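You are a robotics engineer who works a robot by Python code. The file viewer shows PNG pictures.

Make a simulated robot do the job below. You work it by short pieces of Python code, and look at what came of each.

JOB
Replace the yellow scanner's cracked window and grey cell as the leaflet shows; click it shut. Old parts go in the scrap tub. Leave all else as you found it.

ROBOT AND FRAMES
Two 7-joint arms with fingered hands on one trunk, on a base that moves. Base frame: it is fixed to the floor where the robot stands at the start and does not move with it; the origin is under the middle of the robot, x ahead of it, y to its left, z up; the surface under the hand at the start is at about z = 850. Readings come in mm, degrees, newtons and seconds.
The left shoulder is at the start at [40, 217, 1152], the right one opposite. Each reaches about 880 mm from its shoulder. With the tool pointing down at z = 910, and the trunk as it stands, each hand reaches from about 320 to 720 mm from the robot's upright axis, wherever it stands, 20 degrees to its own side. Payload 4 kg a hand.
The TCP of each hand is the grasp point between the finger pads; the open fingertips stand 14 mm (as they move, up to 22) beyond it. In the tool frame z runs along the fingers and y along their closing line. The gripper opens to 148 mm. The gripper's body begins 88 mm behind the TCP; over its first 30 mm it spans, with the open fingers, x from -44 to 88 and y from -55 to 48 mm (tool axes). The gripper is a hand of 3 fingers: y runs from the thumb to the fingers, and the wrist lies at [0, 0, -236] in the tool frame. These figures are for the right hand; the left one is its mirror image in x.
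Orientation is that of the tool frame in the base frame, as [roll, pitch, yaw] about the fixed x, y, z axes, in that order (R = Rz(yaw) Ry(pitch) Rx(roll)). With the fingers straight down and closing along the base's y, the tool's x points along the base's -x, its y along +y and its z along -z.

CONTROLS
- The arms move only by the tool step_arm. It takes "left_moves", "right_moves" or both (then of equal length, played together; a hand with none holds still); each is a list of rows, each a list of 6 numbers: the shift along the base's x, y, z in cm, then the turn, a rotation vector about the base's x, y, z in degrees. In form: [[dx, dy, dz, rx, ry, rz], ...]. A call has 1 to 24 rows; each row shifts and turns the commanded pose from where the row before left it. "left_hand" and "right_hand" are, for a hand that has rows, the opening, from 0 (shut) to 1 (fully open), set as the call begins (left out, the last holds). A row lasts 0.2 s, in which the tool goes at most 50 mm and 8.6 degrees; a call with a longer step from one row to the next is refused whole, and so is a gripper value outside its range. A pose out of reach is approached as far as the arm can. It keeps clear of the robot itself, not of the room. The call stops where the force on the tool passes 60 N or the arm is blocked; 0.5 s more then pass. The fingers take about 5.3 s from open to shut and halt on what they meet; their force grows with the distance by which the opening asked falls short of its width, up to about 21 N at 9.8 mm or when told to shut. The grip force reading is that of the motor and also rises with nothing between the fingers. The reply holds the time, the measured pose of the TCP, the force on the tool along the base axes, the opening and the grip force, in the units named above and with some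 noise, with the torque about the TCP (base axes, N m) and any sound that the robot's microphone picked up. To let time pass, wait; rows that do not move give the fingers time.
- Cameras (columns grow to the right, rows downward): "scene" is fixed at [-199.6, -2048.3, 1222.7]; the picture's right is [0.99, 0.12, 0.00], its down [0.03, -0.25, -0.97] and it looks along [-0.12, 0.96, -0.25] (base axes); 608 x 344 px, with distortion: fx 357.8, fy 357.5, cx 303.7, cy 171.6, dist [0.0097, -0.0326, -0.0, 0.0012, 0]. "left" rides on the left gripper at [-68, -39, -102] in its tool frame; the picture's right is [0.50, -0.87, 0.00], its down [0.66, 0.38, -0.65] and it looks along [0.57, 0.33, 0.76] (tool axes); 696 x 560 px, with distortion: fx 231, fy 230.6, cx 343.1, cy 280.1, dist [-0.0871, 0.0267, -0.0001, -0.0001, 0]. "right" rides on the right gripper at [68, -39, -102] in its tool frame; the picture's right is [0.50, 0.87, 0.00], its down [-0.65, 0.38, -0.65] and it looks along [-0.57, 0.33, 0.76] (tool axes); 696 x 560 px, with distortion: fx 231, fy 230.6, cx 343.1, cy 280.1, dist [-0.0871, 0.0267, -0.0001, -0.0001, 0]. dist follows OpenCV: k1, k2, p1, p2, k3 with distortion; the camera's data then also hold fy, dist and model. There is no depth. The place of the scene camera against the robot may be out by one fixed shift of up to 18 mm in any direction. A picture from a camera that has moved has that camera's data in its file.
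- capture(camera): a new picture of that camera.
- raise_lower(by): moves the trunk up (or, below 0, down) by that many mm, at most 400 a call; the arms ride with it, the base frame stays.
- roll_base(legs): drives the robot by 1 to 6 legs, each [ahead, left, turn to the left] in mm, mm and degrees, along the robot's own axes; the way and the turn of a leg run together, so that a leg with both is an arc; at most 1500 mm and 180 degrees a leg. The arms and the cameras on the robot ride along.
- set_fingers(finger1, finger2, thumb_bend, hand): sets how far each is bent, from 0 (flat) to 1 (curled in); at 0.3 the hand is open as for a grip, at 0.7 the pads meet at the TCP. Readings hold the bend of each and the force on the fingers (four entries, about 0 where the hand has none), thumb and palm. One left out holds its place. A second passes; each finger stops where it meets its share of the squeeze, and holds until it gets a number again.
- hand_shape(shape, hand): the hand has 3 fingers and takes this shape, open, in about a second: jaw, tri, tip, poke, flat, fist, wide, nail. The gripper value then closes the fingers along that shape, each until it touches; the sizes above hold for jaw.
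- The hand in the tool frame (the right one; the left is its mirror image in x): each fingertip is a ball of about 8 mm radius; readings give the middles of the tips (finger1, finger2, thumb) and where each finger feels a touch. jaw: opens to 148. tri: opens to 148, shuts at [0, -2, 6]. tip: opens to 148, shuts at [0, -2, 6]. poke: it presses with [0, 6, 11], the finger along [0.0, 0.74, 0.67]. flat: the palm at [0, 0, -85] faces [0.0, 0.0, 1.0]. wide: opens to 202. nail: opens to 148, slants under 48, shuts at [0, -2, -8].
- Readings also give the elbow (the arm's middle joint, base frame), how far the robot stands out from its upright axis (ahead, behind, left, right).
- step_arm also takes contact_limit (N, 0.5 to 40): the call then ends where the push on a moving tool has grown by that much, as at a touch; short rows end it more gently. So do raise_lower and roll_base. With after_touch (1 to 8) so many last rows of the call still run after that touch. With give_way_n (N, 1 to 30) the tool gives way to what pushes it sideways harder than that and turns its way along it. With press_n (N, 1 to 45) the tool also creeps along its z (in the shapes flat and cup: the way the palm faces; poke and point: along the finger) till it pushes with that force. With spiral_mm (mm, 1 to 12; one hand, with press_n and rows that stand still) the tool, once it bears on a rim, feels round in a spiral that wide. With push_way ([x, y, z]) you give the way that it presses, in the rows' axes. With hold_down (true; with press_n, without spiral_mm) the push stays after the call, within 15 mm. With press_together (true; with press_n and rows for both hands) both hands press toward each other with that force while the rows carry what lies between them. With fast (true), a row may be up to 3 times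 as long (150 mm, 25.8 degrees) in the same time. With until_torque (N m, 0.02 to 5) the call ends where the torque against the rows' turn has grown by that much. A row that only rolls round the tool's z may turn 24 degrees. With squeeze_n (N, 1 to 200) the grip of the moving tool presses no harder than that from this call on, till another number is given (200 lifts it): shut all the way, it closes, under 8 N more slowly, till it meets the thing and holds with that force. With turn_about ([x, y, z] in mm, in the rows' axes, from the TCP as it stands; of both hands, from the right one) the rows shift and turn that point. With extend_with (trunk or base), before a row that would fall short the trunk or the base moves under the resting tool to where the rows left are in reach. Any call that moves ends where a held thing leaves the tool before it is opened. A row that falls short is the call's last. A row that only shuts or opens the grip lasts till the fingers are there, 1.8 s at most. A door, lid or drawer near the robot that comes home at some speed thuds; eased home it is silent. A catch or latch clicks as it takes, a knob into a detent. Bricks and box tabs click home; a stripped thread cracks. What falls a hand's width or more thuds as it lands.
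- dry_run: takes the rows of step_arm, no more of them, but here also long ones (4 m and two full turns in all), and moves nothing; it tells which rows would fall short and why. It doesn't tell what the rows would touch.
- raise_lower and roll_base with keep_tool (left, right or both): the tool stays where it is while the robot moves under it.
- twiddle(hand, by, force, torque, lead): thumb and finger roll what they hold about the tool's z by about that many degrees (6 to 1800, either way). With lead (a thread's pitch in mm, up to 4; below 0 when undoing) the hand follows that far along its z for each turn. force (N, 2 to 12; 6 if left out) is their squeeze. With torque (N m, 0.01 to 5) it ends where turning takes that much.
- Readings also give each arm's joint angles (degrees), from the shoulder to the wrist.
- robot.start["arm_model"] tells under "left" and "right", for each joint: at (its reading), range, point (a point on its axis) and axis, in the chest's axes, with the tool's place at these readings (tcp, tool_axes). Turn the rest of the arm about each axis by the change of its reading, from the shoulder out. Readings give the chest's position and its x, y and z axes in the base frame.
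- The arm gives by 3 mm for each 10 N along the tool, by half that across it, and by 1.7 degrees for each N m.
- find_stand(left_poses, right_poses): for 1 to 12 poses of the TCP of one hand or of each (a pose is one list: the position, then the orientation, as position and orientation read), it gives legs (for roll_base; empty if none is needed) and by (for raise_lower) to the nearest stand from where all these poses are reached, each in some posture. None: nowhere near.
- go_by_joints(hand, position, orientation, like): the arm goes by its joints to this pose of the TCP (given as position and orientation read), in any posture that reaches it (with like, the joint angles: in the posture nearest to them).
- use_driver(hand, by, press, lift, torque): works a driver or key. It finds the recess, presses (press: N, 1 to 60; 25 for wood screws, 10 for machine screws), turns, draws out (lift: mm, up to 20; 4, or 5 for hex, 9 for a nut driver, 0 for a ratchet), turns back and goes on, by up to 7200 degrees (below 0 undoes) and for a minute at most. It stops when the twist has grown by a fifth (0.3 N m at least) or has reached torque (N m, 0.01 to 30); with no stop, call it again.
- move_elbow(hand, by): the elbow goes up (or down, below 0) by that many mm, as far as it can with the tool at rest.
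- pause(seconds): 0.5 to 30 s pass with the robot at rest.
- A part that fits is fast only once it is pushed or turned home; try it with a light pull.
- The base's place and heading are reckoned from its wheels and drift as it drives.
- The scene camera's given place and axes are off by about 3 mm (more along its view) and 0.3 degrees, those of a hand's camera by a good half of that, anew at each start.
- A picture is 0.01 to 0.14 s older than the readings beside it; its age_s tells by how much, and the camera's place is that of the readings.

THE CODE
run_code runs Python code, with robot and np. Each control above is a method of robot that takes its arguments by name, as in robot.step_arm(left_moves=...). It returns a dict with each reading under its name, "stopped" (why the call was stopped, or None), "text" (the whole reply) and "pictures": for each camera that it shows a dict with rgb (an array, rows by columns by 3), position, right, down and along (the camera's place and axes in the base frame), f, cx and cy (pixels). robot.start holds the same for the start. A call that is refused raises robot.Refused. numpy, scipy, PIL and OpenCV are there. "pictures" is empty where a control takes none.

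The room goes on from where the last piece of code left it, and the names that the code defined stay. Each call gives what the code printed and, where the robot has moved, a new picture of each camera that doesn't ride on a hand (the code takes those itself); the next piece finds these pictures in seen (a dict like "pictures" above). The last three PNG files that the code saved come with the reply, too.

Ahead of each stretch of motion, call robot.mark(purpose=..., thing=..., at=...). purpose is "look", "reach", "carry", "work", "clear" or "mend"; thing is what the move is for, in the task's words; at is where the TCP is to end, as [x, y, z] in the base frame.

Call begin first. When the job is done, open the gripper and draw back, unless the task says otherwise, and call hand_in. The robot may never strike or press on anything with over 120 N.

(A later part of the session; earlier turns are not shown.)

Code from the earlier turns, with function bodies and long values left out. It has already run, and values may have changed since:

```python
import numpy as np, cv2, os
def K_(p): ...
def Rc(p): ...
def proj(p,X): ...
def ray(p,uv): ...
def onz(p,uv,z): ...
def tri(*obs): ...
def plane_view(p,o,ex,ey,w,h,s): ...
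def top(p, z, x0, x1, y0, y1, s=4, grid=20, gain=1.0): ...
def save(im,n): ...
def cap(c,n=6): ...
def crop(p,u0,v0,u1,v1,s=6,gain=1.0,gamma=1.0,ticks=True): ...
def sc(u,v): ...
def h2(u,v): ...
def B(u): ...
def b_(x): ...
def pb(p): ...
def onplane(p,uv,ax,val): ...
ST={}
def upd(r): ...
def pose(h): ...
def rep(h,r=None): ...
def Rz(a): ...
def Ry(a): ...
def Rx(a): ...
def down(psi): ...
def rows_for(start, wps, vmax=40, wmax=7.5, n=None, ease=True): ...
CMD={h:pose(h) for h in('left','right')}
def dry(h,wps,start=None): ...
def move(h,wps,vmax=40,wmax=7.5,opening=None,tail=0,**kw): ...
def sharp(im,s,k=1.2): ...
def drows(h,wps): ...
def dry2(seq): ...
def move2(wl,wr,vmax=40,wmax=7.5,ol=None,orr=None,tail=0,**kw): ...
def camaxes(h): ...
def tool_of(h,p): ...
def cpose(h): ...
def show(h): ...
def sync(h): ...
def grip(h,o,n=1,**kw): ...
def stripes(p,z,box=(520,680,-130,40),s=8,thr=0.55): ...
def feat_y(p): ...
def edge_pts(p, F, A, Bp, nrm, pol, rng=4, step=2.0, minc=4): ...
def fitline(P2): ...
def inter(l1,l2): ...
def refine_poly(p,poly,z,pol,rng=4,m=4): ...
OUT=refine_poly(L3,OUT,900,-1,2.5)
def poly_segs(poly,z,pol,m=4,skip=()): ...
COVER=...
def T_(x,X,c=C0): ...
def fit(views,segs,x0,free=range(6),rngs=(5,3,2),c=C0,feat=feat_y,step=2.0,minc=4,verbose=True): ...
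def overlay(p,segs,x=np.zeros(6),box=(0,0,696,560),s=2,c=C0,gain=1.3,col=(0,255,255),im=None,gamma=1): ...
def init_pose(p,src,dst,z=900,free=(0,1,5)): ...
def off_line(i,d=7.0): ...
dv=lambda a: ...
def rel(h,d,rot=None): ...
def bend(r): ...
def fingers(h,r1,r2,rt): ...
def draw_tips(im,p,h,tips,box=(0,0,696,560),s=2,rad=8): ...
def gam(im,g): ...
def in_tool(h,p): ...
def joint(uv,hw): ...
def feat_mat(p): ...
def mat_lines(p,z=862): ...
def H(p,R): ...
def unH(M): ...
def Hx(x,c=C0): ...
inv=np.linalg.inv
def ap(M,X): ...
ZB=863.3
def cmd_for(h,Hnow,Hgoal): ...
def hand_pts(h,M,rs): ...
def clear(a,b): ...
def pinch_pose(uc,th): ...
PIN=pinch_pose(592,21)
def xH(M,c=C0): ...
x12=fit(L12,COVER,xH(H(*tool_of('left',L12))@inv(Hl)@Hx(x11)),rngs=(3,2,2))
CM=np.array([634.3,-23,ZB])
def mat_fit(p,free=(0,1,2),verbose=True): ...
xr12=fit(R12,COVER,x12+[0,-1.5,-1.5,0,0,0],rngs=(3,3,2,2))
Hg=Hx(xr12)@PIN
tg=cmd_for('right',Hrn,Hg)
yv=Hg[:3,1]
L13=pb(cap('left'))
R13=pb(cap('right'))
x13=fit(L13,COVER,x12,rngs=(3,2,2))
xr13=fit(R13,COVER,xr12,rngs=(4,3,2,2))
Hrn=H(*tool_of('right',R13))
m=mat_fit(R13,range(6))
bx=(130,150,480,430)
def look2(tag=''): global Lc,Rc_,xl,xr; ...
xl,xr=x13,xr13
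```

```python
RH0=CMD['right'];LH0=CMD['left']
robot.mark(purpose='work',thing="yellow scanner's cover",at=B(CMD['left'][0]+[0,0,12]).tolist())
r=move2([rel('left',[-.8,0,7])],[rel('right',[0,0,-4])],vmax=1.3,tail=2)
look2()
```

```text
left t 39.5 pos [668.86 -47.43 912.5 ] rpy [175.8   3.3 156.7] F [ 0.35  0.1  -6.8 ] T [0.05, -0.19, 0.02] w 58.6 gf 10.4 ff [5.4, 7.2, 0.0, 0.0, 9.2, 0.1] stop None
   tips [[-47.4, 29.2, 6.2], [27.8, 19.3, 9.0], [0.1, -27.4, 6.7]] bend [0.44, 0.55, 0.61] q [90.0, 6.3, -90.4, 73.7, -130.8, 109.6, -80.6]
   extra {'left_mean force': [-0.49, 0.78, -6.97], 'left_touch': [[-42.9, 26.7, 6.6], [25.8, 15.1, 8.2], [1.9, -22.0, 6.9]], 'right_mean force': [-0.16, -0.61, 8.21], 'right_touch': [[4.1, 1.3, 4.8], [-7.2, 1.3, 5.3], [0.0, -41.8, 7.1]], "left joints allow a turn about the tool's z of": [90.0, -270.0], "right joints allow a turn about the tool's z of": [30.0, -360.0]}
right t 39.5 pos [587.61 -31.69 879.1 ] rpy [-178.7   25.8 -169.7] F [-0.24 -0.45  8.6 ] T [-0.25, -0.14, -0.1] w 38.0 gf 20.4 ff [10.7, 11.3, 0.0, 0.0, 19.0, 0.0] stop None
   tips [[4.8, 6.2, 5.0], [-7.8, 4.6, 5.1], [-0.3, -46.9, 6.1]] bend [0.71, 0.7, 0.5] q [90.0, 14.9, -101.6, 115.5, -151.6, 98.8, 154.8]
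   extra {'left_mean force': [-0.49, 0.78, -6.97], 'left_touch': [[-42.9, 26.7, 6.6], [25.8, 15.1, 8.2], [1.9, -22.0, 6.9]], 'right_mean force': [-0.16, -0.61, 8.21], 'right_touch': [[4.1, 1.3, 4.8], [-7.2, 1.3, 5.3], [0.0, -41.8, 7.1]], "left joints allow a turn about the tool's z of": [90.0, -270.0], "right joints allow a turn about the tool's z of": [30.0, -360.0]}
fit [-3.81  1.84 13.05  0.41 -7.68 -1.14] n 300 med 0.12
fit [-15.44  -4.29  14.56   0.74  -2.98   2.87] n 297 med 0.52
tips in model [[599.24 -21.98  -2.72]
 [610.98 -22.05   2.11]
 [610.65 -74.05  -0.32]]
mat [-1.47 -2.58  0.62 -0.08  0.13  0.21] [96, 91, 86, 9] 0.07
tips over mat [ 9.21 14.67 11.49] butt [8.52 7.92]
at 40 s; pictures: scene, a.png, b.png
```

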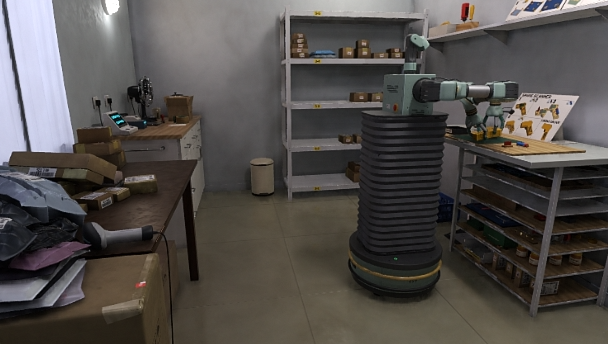

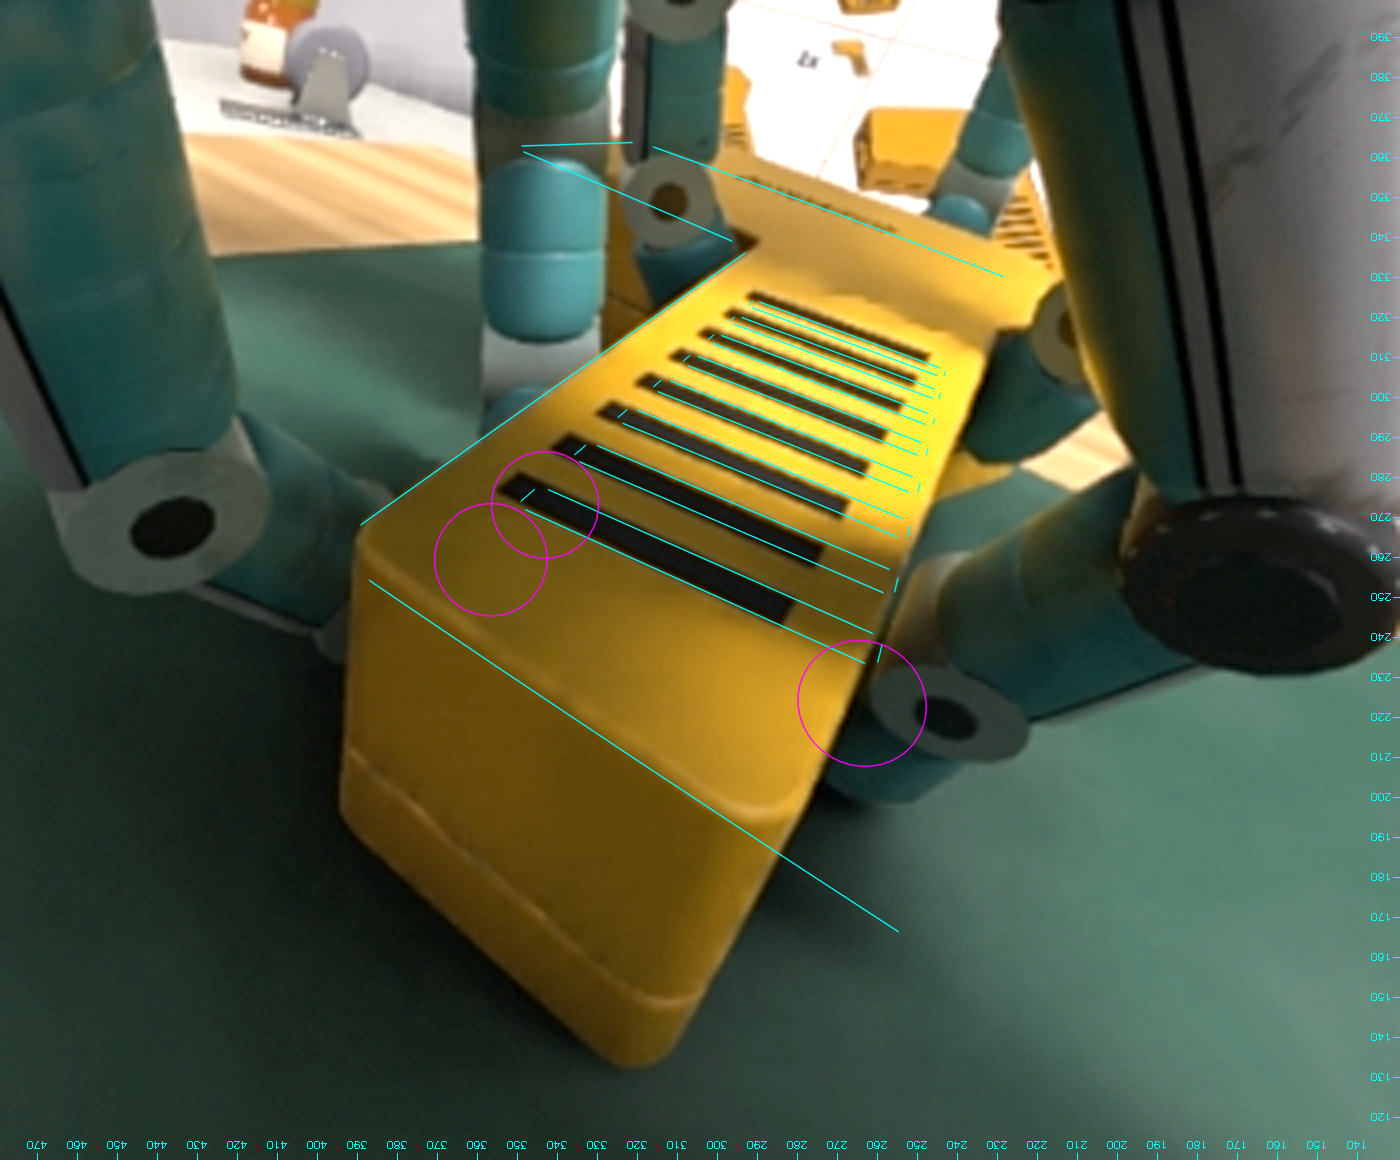

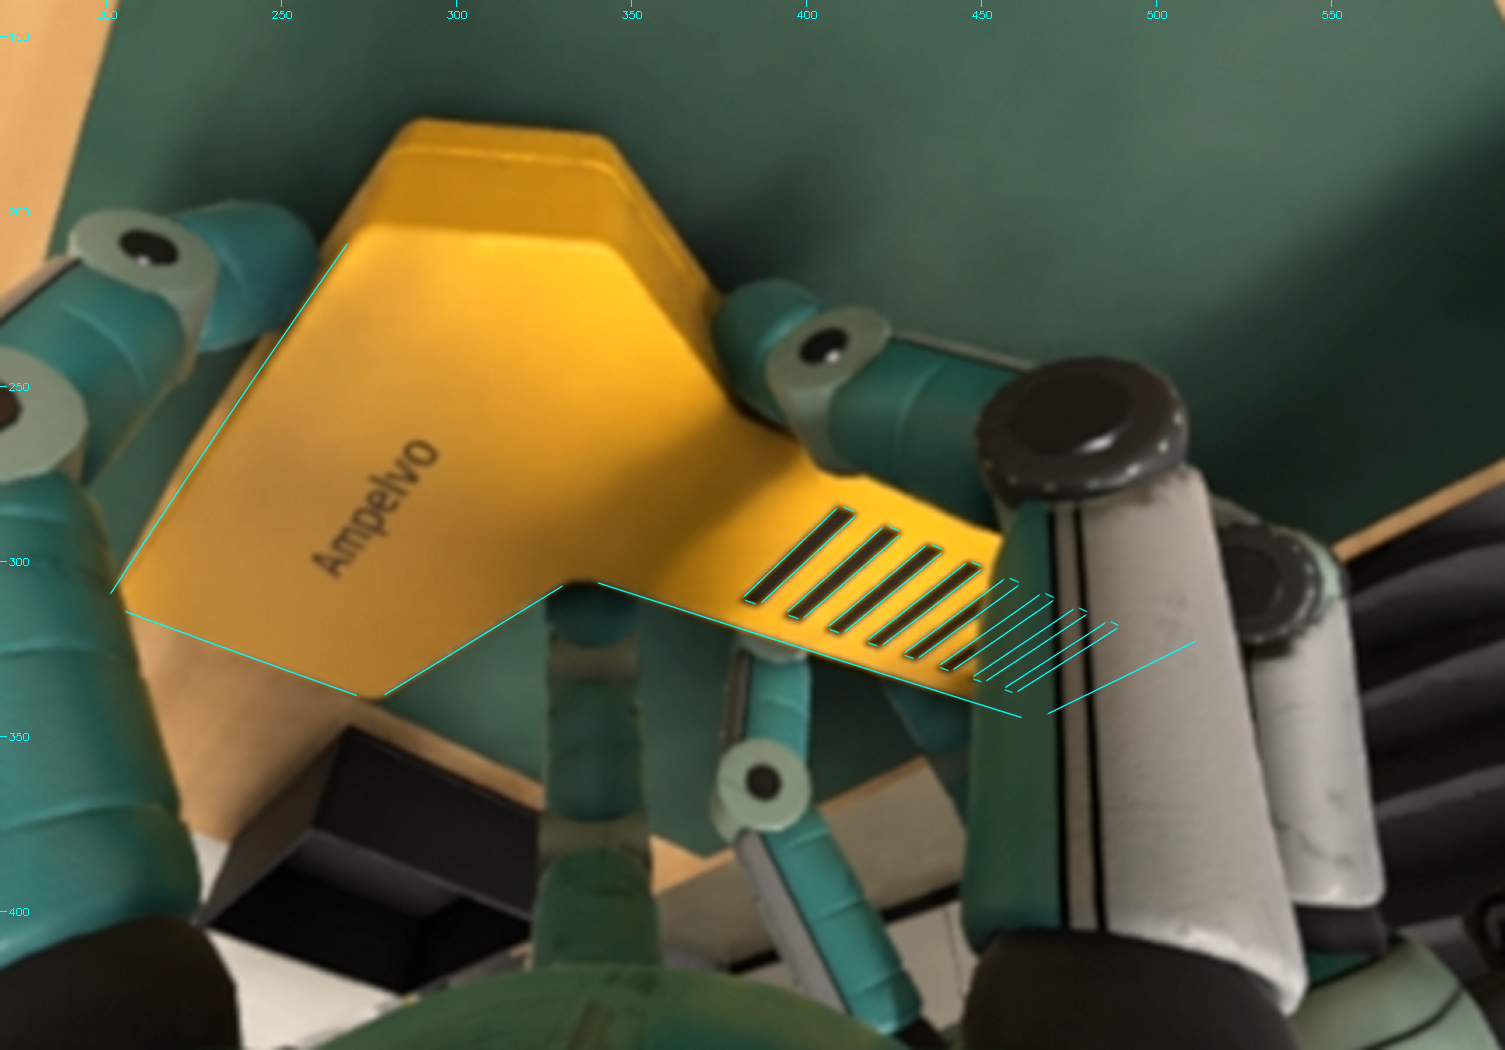

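```python
r=fingers('left',None,None,19)
xr=xl+[1.3,-2.9,0,-.2,0,.7]
look2()
```

```text
left t 40.5 pos [668.44 -47.09 913.5 ] rpy [175.7   3.4 156.9] F [-2.12 -1.13 -5.4 ] T [-0.06, -0.07, 0.03] w 56.7 gf 14.9 ff [5.4, 9.3, 0.0, 0.0, 15.4, 0.0] stop None
   tips [[-46.3, 29.2, 5.3], [28.4, 22.6, 8.6], [-0.5, -24.5, 8.0]] bend [0.44, 0.54, 0.64] q [90.1, 6.2, -90.5, 73.6, -130.8, 109.8, -80.6]
   extra {'left_mean force': [0.09, -0.41, -5.95], 'left_touch': [[-42.2, 28.4, 5.9], [25.8, 16.9, 9.2], [2.1, -19.4, 8.1]], 'right_mean force': [-0.4, 0.67, 8.06], 'right_touch': [[4.0, 1.0, 4.9], [-6.3, 1.0, 5.0], [0.5, -43.6, 5.8]]}
fit [-2.98  3.34 13.34  0.47 -7.81  0.23] n 288 med 0.14
fit [-3.09  1.96 14.44  0.12 -7.63  0.82] n 332 med 0.32
tips in model [[583.77 -29.56   4.31]
 [595.77 -27.9    7.48]
 [597.34 -79.83   4.22]]
mat [-1.95 -2.7   1.44 -0.09  0.22  0.21] [94, 76, 85, 10] 0.07
tips over mat [ 9.97 14.75 11.54] butt [-0.06 -0.21]
at 41 s; pictures: scene, a.png, b.png
```

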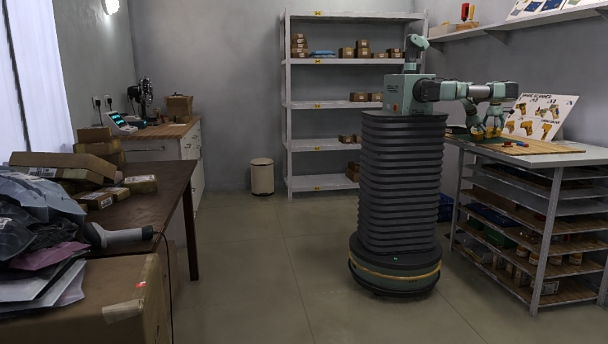

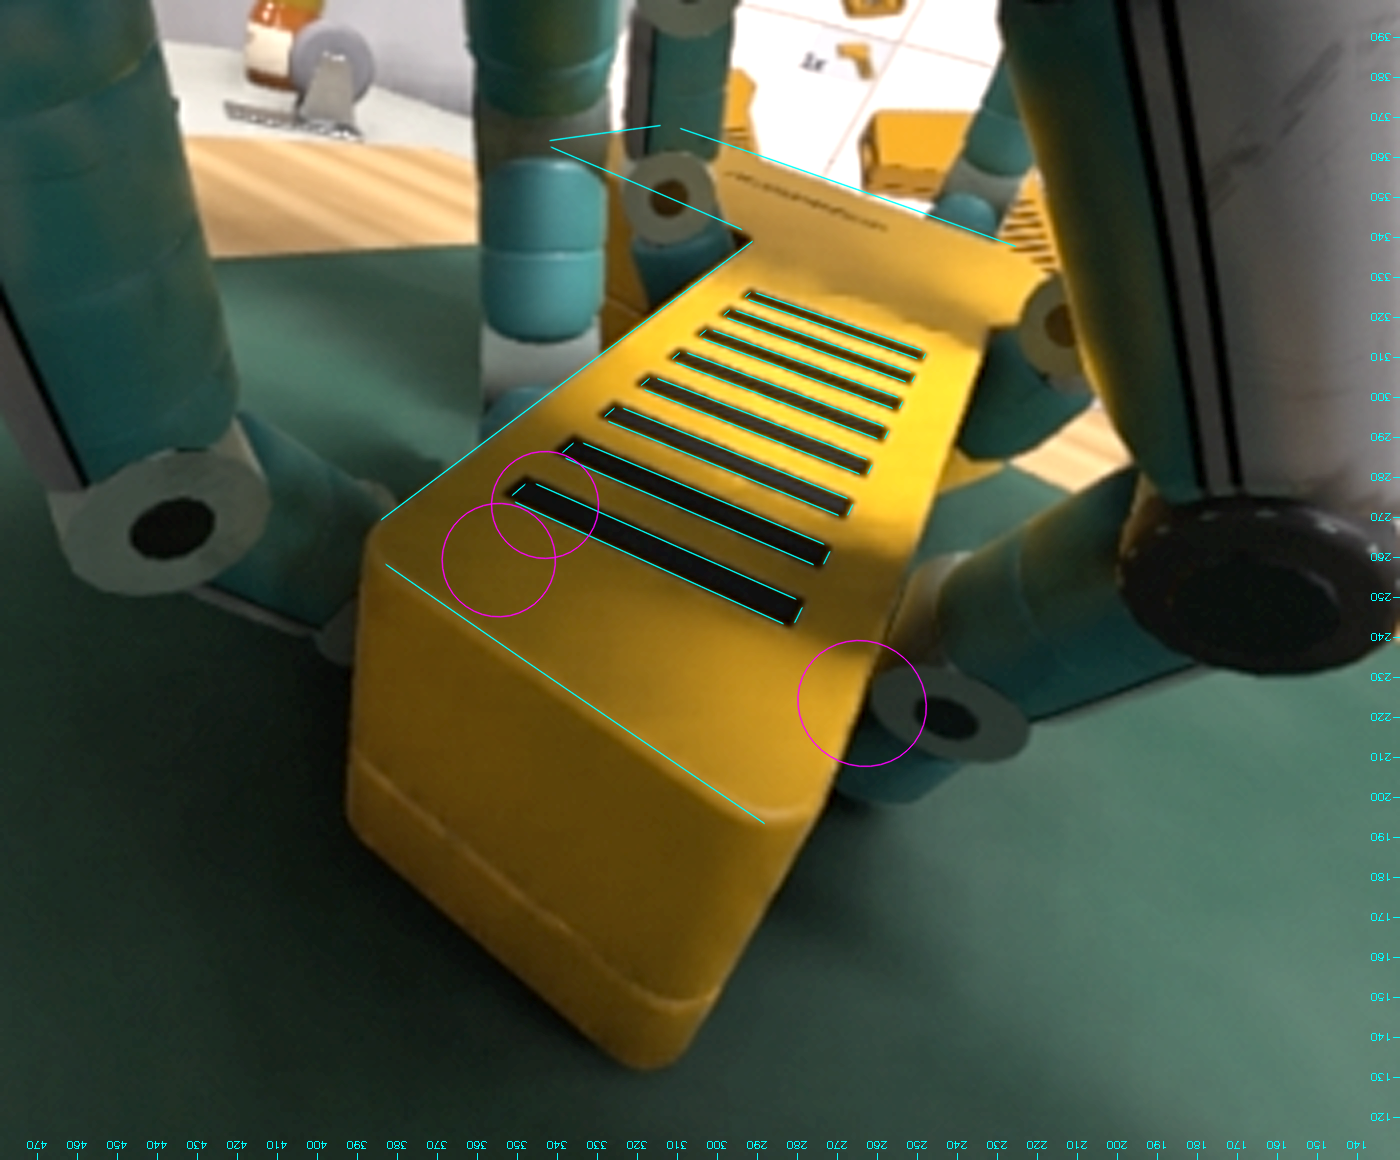

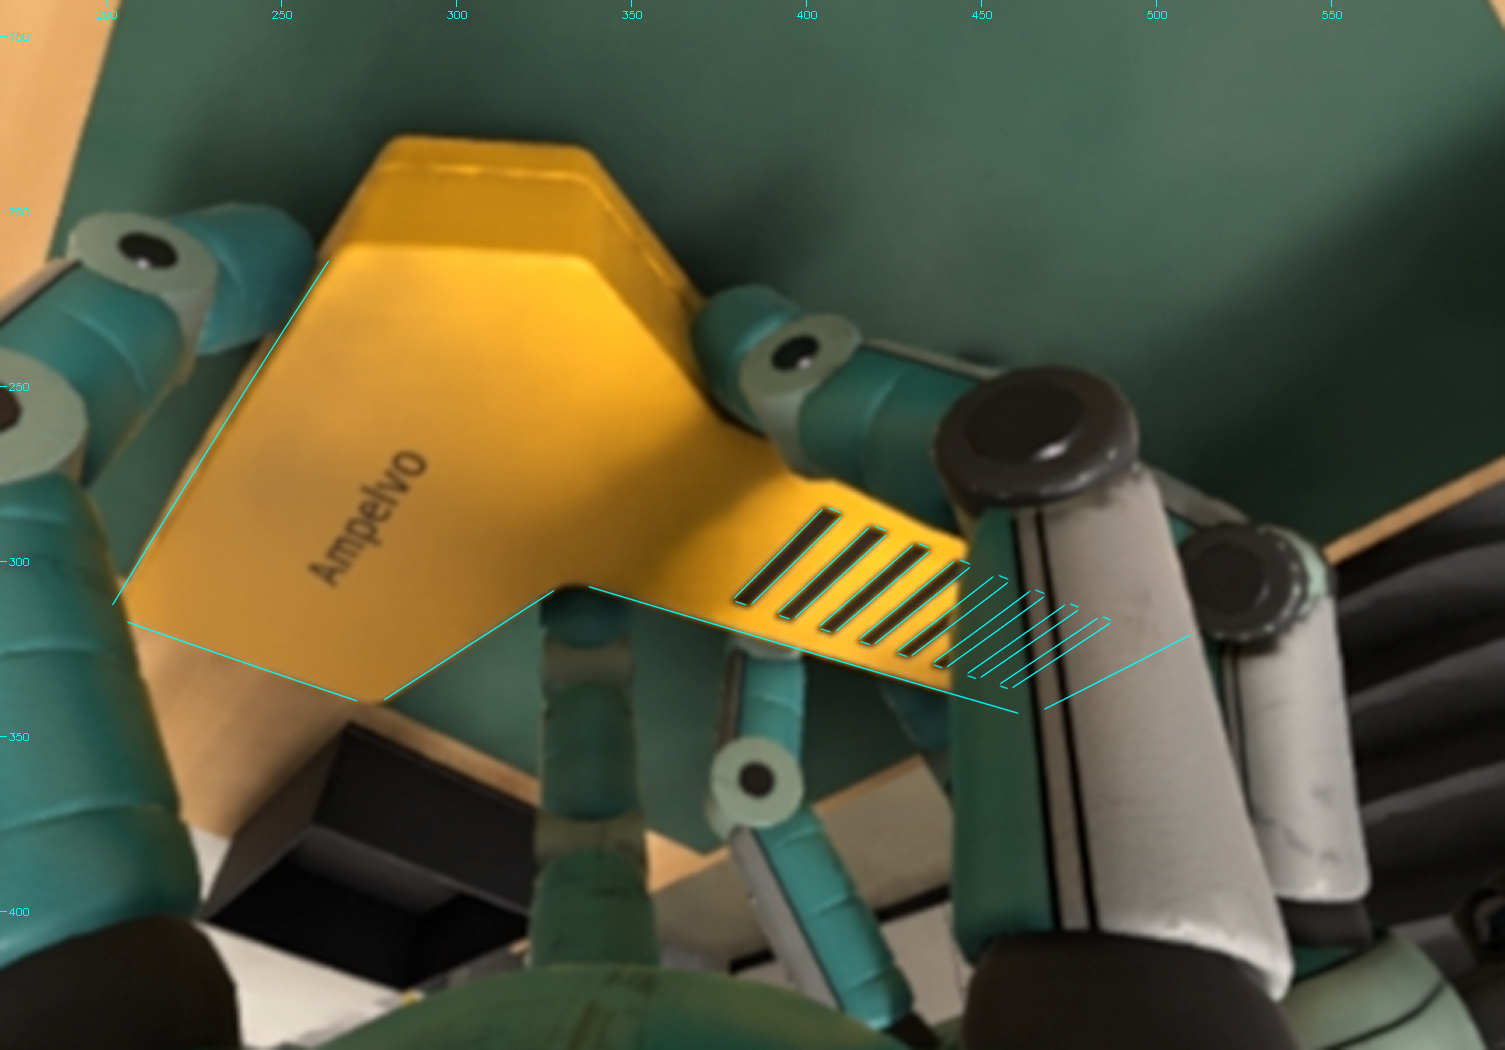

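```python
r=fingers('left',38,None,None)
r=move2([rel('left',[-.5,0,4],Ry(-2))],[rel('right',[0,0,-3.5])],vmax=1.0,tail=2)
def look2():
    global Lc,Rc_,xl,xr
    Hp=H(*tool_of('left',Lc))
    Lc=pb(cap('left'));Rc_=pb(cap('right'))
    xl=fit(Lc,COVER,xH(H(*tool_of('left',Lc))@inv(Hp)@Hx(xl)),rngs=(4,3,2,2)); xr=fit(Rc_,COVER,xl+[.5,-2,.5,-.2,0,.7],rngs=(4,3,3,2,2))
    Hrn=H(*tool_of('right',Rc_)); print('R tips in model',ap(inv(Hx(xr))@Hrn,ST['right_fingertips'])[:,2]-ZB,'L',ap(inv(Hx(xl))@H(*tool_of('left',Lc)),ST['left_fingertips'])[:,2]-ZB)
    m=mat_fit(Rc_,range(6),False); print('tips over mat',ap(inv(Hx(m,CM))@Hrn,ST['right_fingertips'])[:,2]-ZB,'butt',ap(inv(Hx(m,CM))@Hx(xr),[[542,-43,ZB],[542,-85,ZB]])[:,2]-ZB)
    bx=(130,110,480,400)
    save(crop(Rc_,*bx,3,2,.8)[::-1,::-1].copy(),'a.png')
    save(overlay(Lc,COVER,xl,(170,120,600,440),3,gain=1.4),'b.png')
look2()
```

```text
left t 41.4 pos [668.7  -47.27 913.4 ] rpy [175.3   3.3 156.7] F [ 1.   -0.83 -6.8 ] T [0.15, -0.13, -0.02] w 55.9 gf 15.3 ff [8.2, 8.7, 0.0, 0.0, 14.0, 0.0] stop None
   tips [[-45.7, 30.0, 5.0], [29.9, 22.7, 9.5], [0.1, -24.9, 5.9]] bend [0.45, 0.54, 0.62] q [90.2, 6.0, -90.7, 73.6, -131.0, 109.8, -80.6]
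   extra {'left_mean force': [-0.3, -0.86, -6.15], 'left_touch': [[-40.3, 27.6, 6.0], [27.1, 16.4, 9.0], [0.8, -18.8, 6.8]], 'right_mean force': [-0.06, 1.64, 7.63], 'right_touch': [[4.1, 1.0, 5.1], [-7.3, 0.9, 4.8], [0.5, -42.3, 6.8]]}
left t 43.0 pos [667.03 -46.24 917.  ] rpy [174.6   4.7 156.9] F [-0.58 -0.87 -8.1 ] T [0.03, -0.06, 0.0] w 55.9 gf 15.1 ff [7.8, 8.7, 0.1, 0.1, 14.5, 0.0] stop None
   tips [[-45.7, 30.0, 5.0], [29.9, 22.7, 9.5], [0.2, -22.2, 6.2]] bend [0.45, 0.53, 0.62] q [90.4, 6.7, -90.7, 75.9, -132.0, 109.4, -78.5]
   extra {'left_mean force': [-1.01, -1.55, -7.28], 'left_touch': [[-41.0, 27.9, 5.9], [27.6, 17.6, 8.6], [1.1, -18.9, 6.6]], 'right_mean force': [-0.12, 1.22, 15.41], 'right_touch': [[2.5, 1.2, 6.4], [-6.1, 2.5, 6.6], [0.7, -41.8, 7.8]], "left joints allow a turn about the tool's z of": [100.0, -270.0], "right joints allow a turn about the tool's z of": [30.0, -360.0]}
right t 43.0 pos [586.7  -32.97 880.5 ] rpy [-178.4   26.  -169.2] F [-0.25  2.27 14.  ] T [-0.22, -0.06, 0.13] w 37.8 gf 23.5 ff [15.2, 13.6, 0.1, 0.1, 19.0, 0.1] stop None
   tips [[4.2, 5.1, 5.3], [-8.1, 5.7, 6.8], [-0.3, -46.9, 6.1]] bend [0.71, 0.69, 0.5] q [90.1, 14.8, -101.8, 115.6, -151.9, 98.8, 154.6]
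   extra {'left_mean force': [-1.01, -1.55, -7.28], 'left_touch': [[-41.0, 27.9, 5.9], [27.6, 17.6, 8.6], [1.1, -18.9, 6.6]], 'right_mean force': [-0.12, 1.22, 15.41], 'right_touch': [[2.5, 1.2, 6.4], [-6.1, 2.5, 6.6], [0.7, -41.8, 7.8]], "left joints allow a turn about the tool's z of": [100.0, -270.0], "right joints allow a turn about the tool's z of": [30.0, -360.0]}
fit [-6.19  5.04 16.24 -0.87 -9.49  0.75] n 303 med 0.1
fit [-4.6   2.94 15.28 -0.58 -9.27  1.24] n 324 med 0.3
R tips in model [2.77 4.93 2.81] L [25.22 25.95 25.31]
tips over mat [ 9.05 13.12 11.62] butt [-0.41 -0.03]
at 43 s; pictures: scene, a.png, b.png
```

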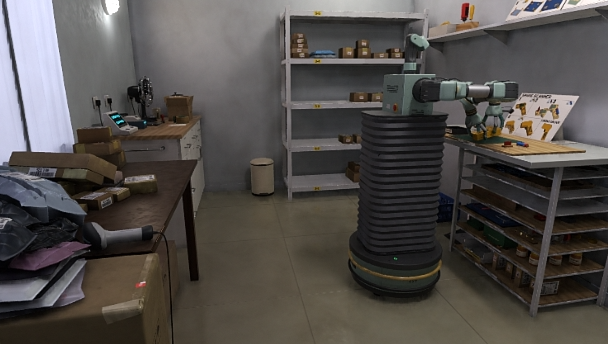

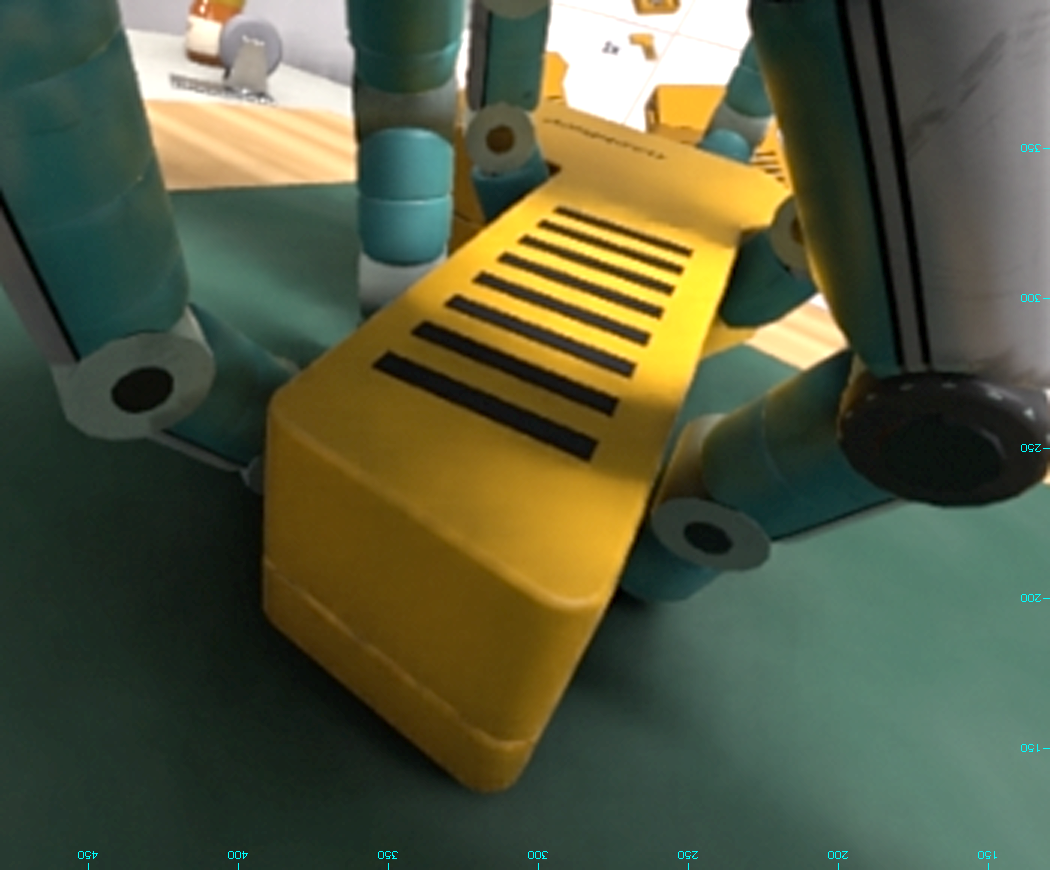

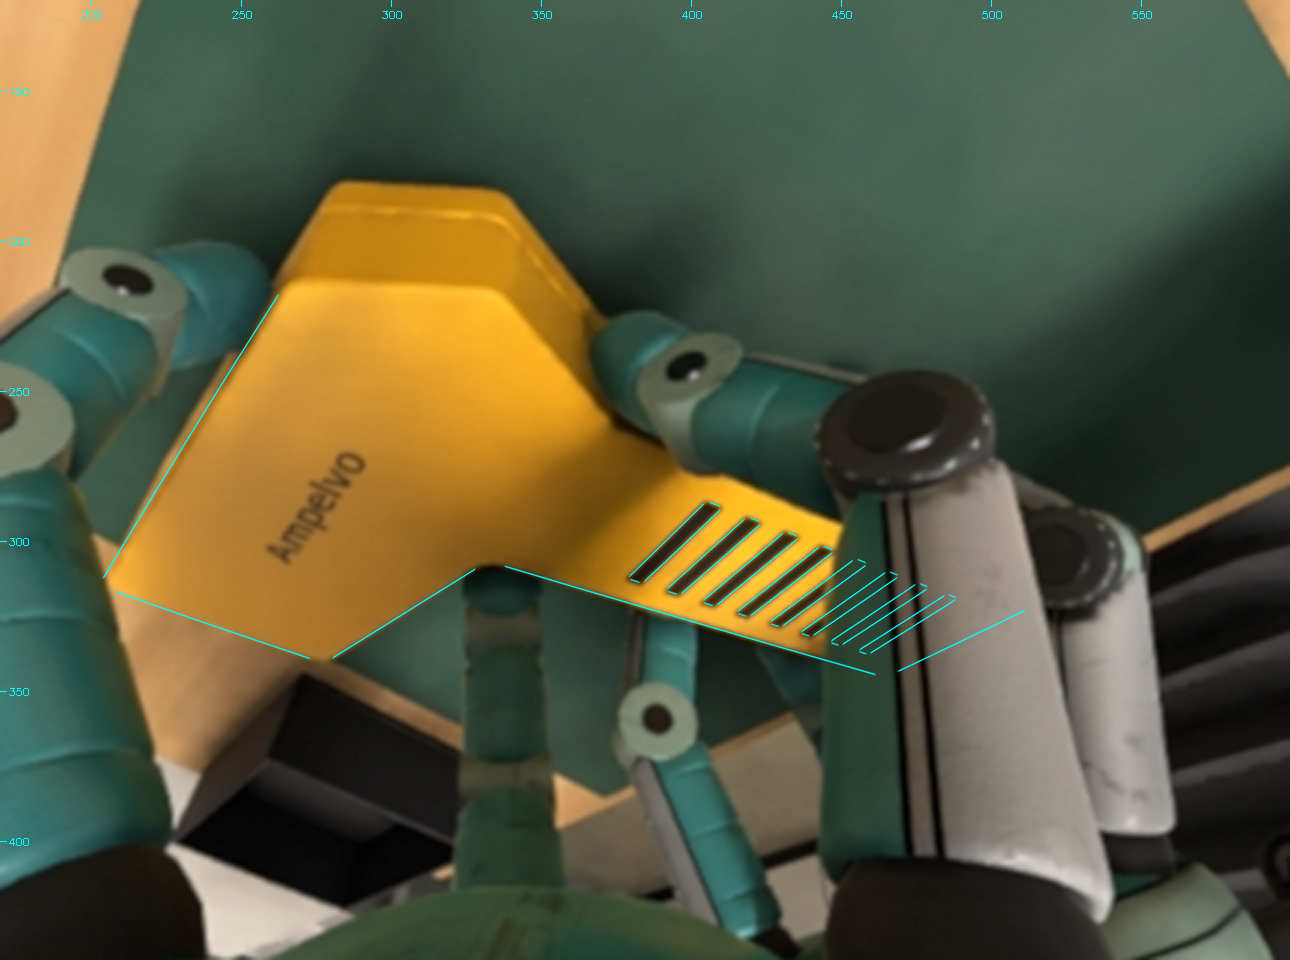

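```python
sides=poly_segs(OUT,900,0,3)[3:7]+poly_segs(OUT,875,0,3)[3:7]+poly_segs(OUT,ZB,0,3)[3:7]
bx=(265,160,385,250)
save(np.vstack([np.hstack([overlay(L13,sides,x13,bx,7,gain=1.4),overlay(Lc,sides,xl,bx,7,gain=1.4)]),np.hstack([crop(L13,*bx,7,1.4),crop(Lc,*bx,7,1.4)])]),'a.png')
bx=(250,115,410,275)
save(np.hstack([overlay(R13,sides,xr13,bx,5,gain=2),overlay(Rc_,sides,xr,bx,5,gain=2)])[::-1,::-1].copy(),'b.png')
```

```text
at 43 s; pictures: a.png, b.png
```

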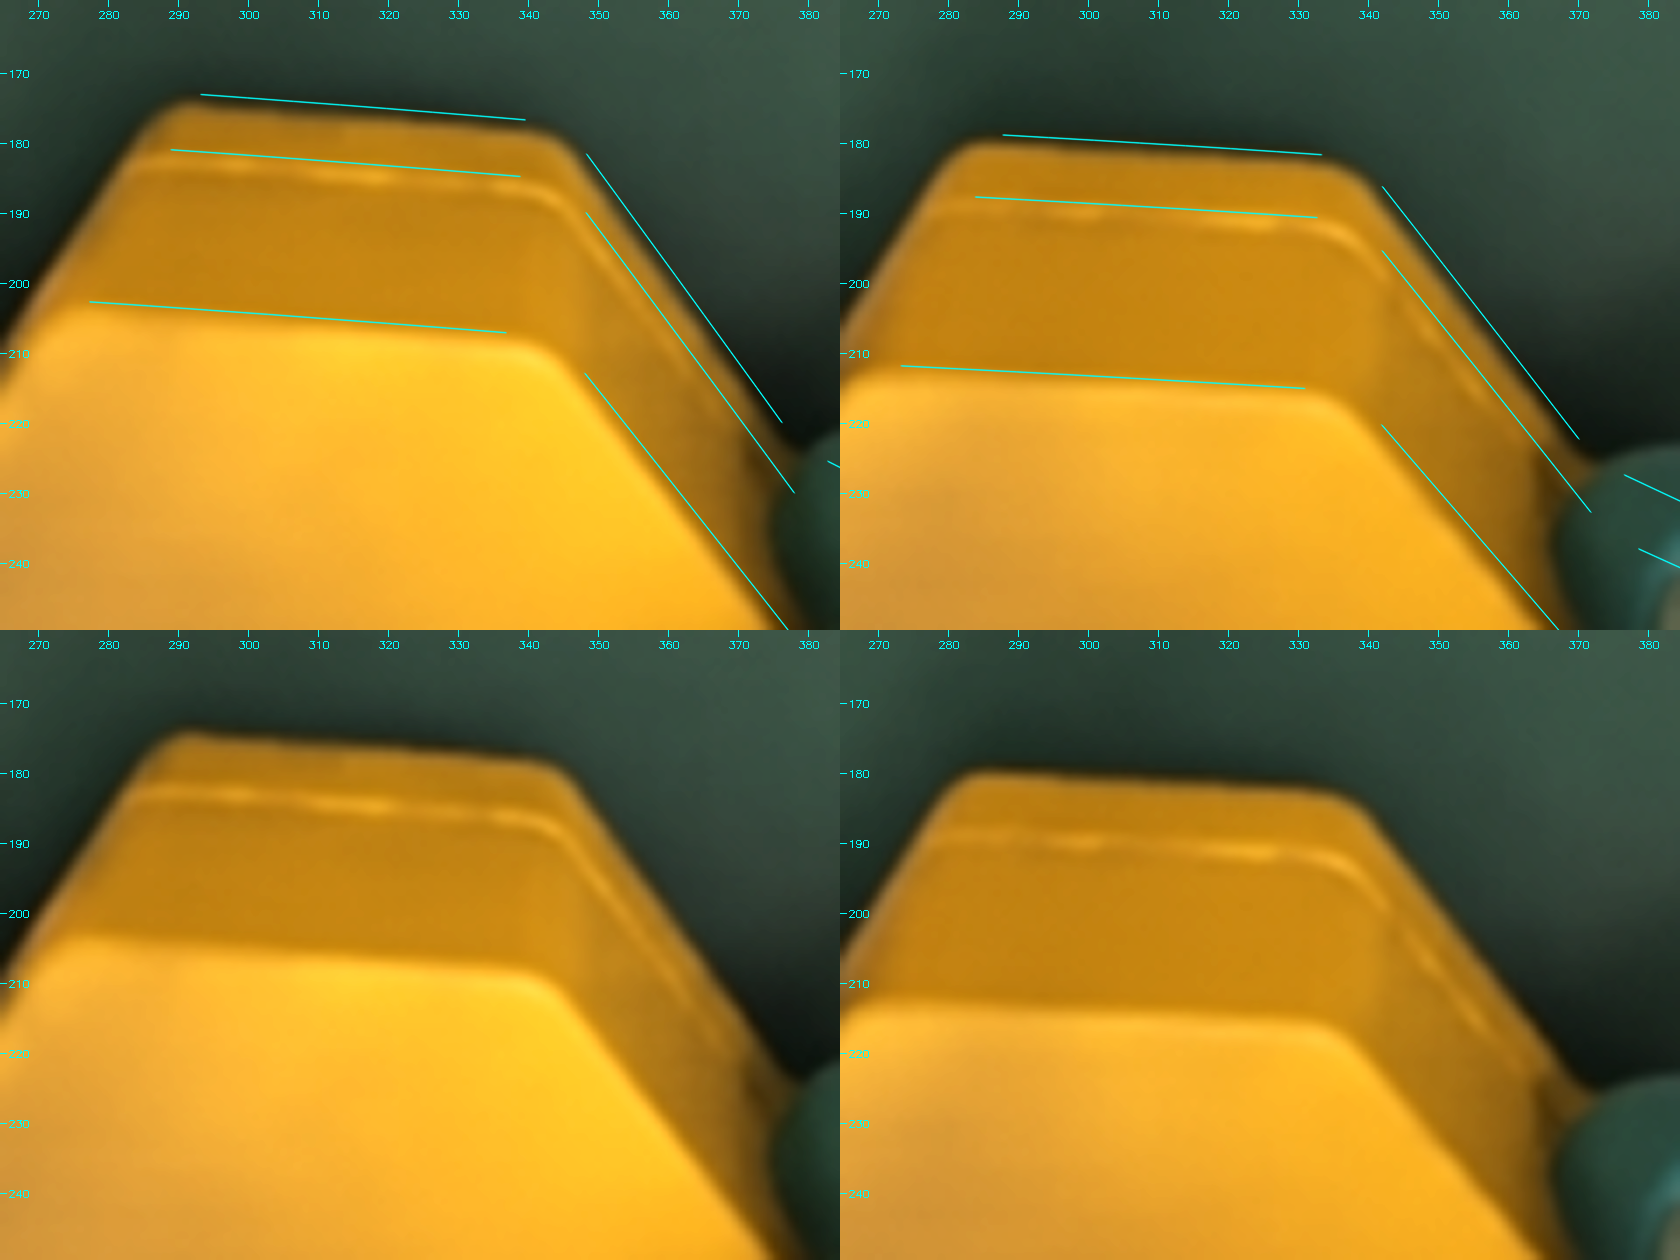

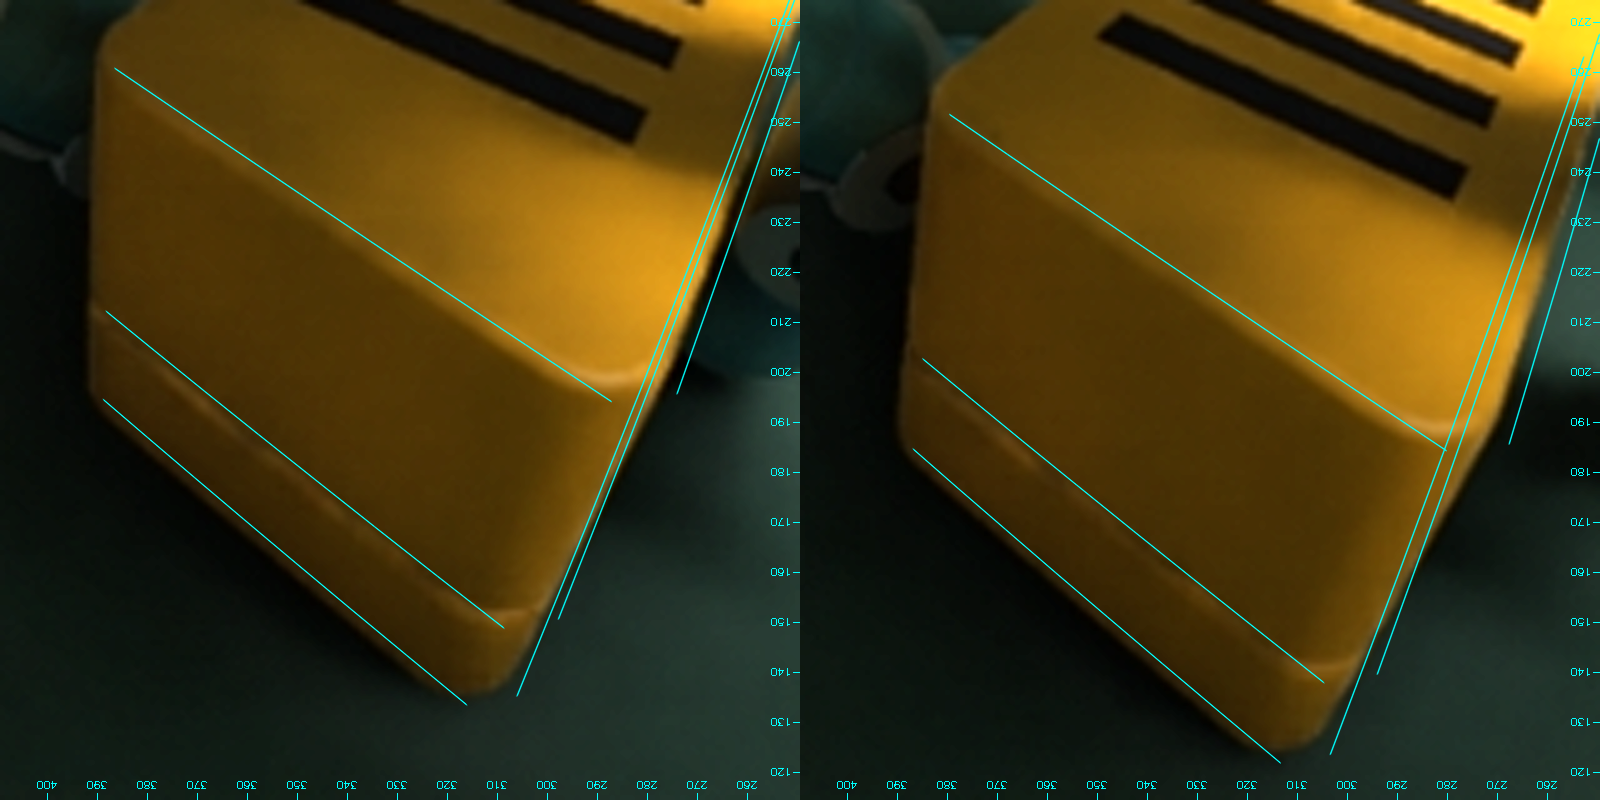

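```python
r=move2([rel('left',[-1.2,0,8],Ry(3))],[rel('right',[0,0,-2.5])],vmax=4,tail=2)
print([l for l in r['text'].split('\n') if 'sound' in l or 'heard' in l or 'click' in l])
try: look2()
except Exception as e: print(e)
```

```text
left t 45.0 pos [666.65 -47.48 926.4 ] rpy [175.9   2.4 157.1] F [-0.13  0.25 -0.9 ] T [-0.03, -0.02, 0.0] w 55.7 gf 16.8 ff [8.7, 9.9, 0.1, 0.0, 15.1, 0.0] stop None
   tips [[-47.2, 30.9, 5.8], [30.2, 22.1, 9.8], [-1.1, -21.9, 5.6]] bend [0.44, 0.53, 0.62] q [91.6, 5.6, -90.6, 72.2, -129.1, 111.1, -82.1]
   extra {'left_mean force': [-0.19, -0.19, -0.54], 'left_touch': [[-41.8, 29.3, 6.6], [27.6, 18.6, 8.7], [0.9, -17.3, 5.8]], 'right_mean force': [-1.0, -0.69, 16.32], 'right_touch': [[4.2, 2.7, 6.3], [-5.8, 3.3, 5.6], [1.6, -44.0, 9.1]], "left joints allow a turn about the tool's z of": [90.0, -270.0], "right joints allow a turn about the tool's z of": [30.0, -360.0], 'heard': 'pop'}
right t 45.0 pos [588.   -34.52 878.3 ] rpy [-178.    25.7 -169.4] F [-1.37  0.31 17.  ] T [-0.45, -0.03, -0.02] w 37.9 gf 28.9 ff [21.0, 10.8, 0.0, 0.0, 25.9, 0.1] stop None
   tips [[4.1, 6.8, 4.2], [-8.6, 6.5, 5.5], [0.2, -45.2, 5.9]] bend [0.71, 0.69, 0.5] q [89.9, 14.6, -102.0, 115.2, -151.8, 99.0, 154.5]
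   extra {'left_mean force': [-0.19, -0.19, -0.54], 'left_touch': [[-41.8, 29.3, 6.6], [27.6, 18.6, 8.7], [0.9, -17.3, 5.8]], 'right_mean force': [-1.0, -0.69, 16.32], 'right_touch': [[4.2, 2.7, 6.3], [-5.8, 3.3, 5.6], [1.6, -44.0, 9.1]], "left joints allow a turn about the tool's z of": [90.0, -270.0], "right joints allow a turn about the tool's z of": [30.0, -360.0], 'heard': 'pop'}
['heard: pop']
fit [-6.73  6.49 28.95 -2.88 -5.9   0.05] n 298 med 0.12
fit [-4.41  4.04 28.12 -2.81 -5.57  0.94] n 311 med 0.22
R tips in model [-14.38 -11.1  -16.18] L [24.14 25.35 23.83]
tips over mat [ 8.03 12.43  9.82] butt [18.99 20.95]
at 45 s; pictures: scene, a.png, b.png
```

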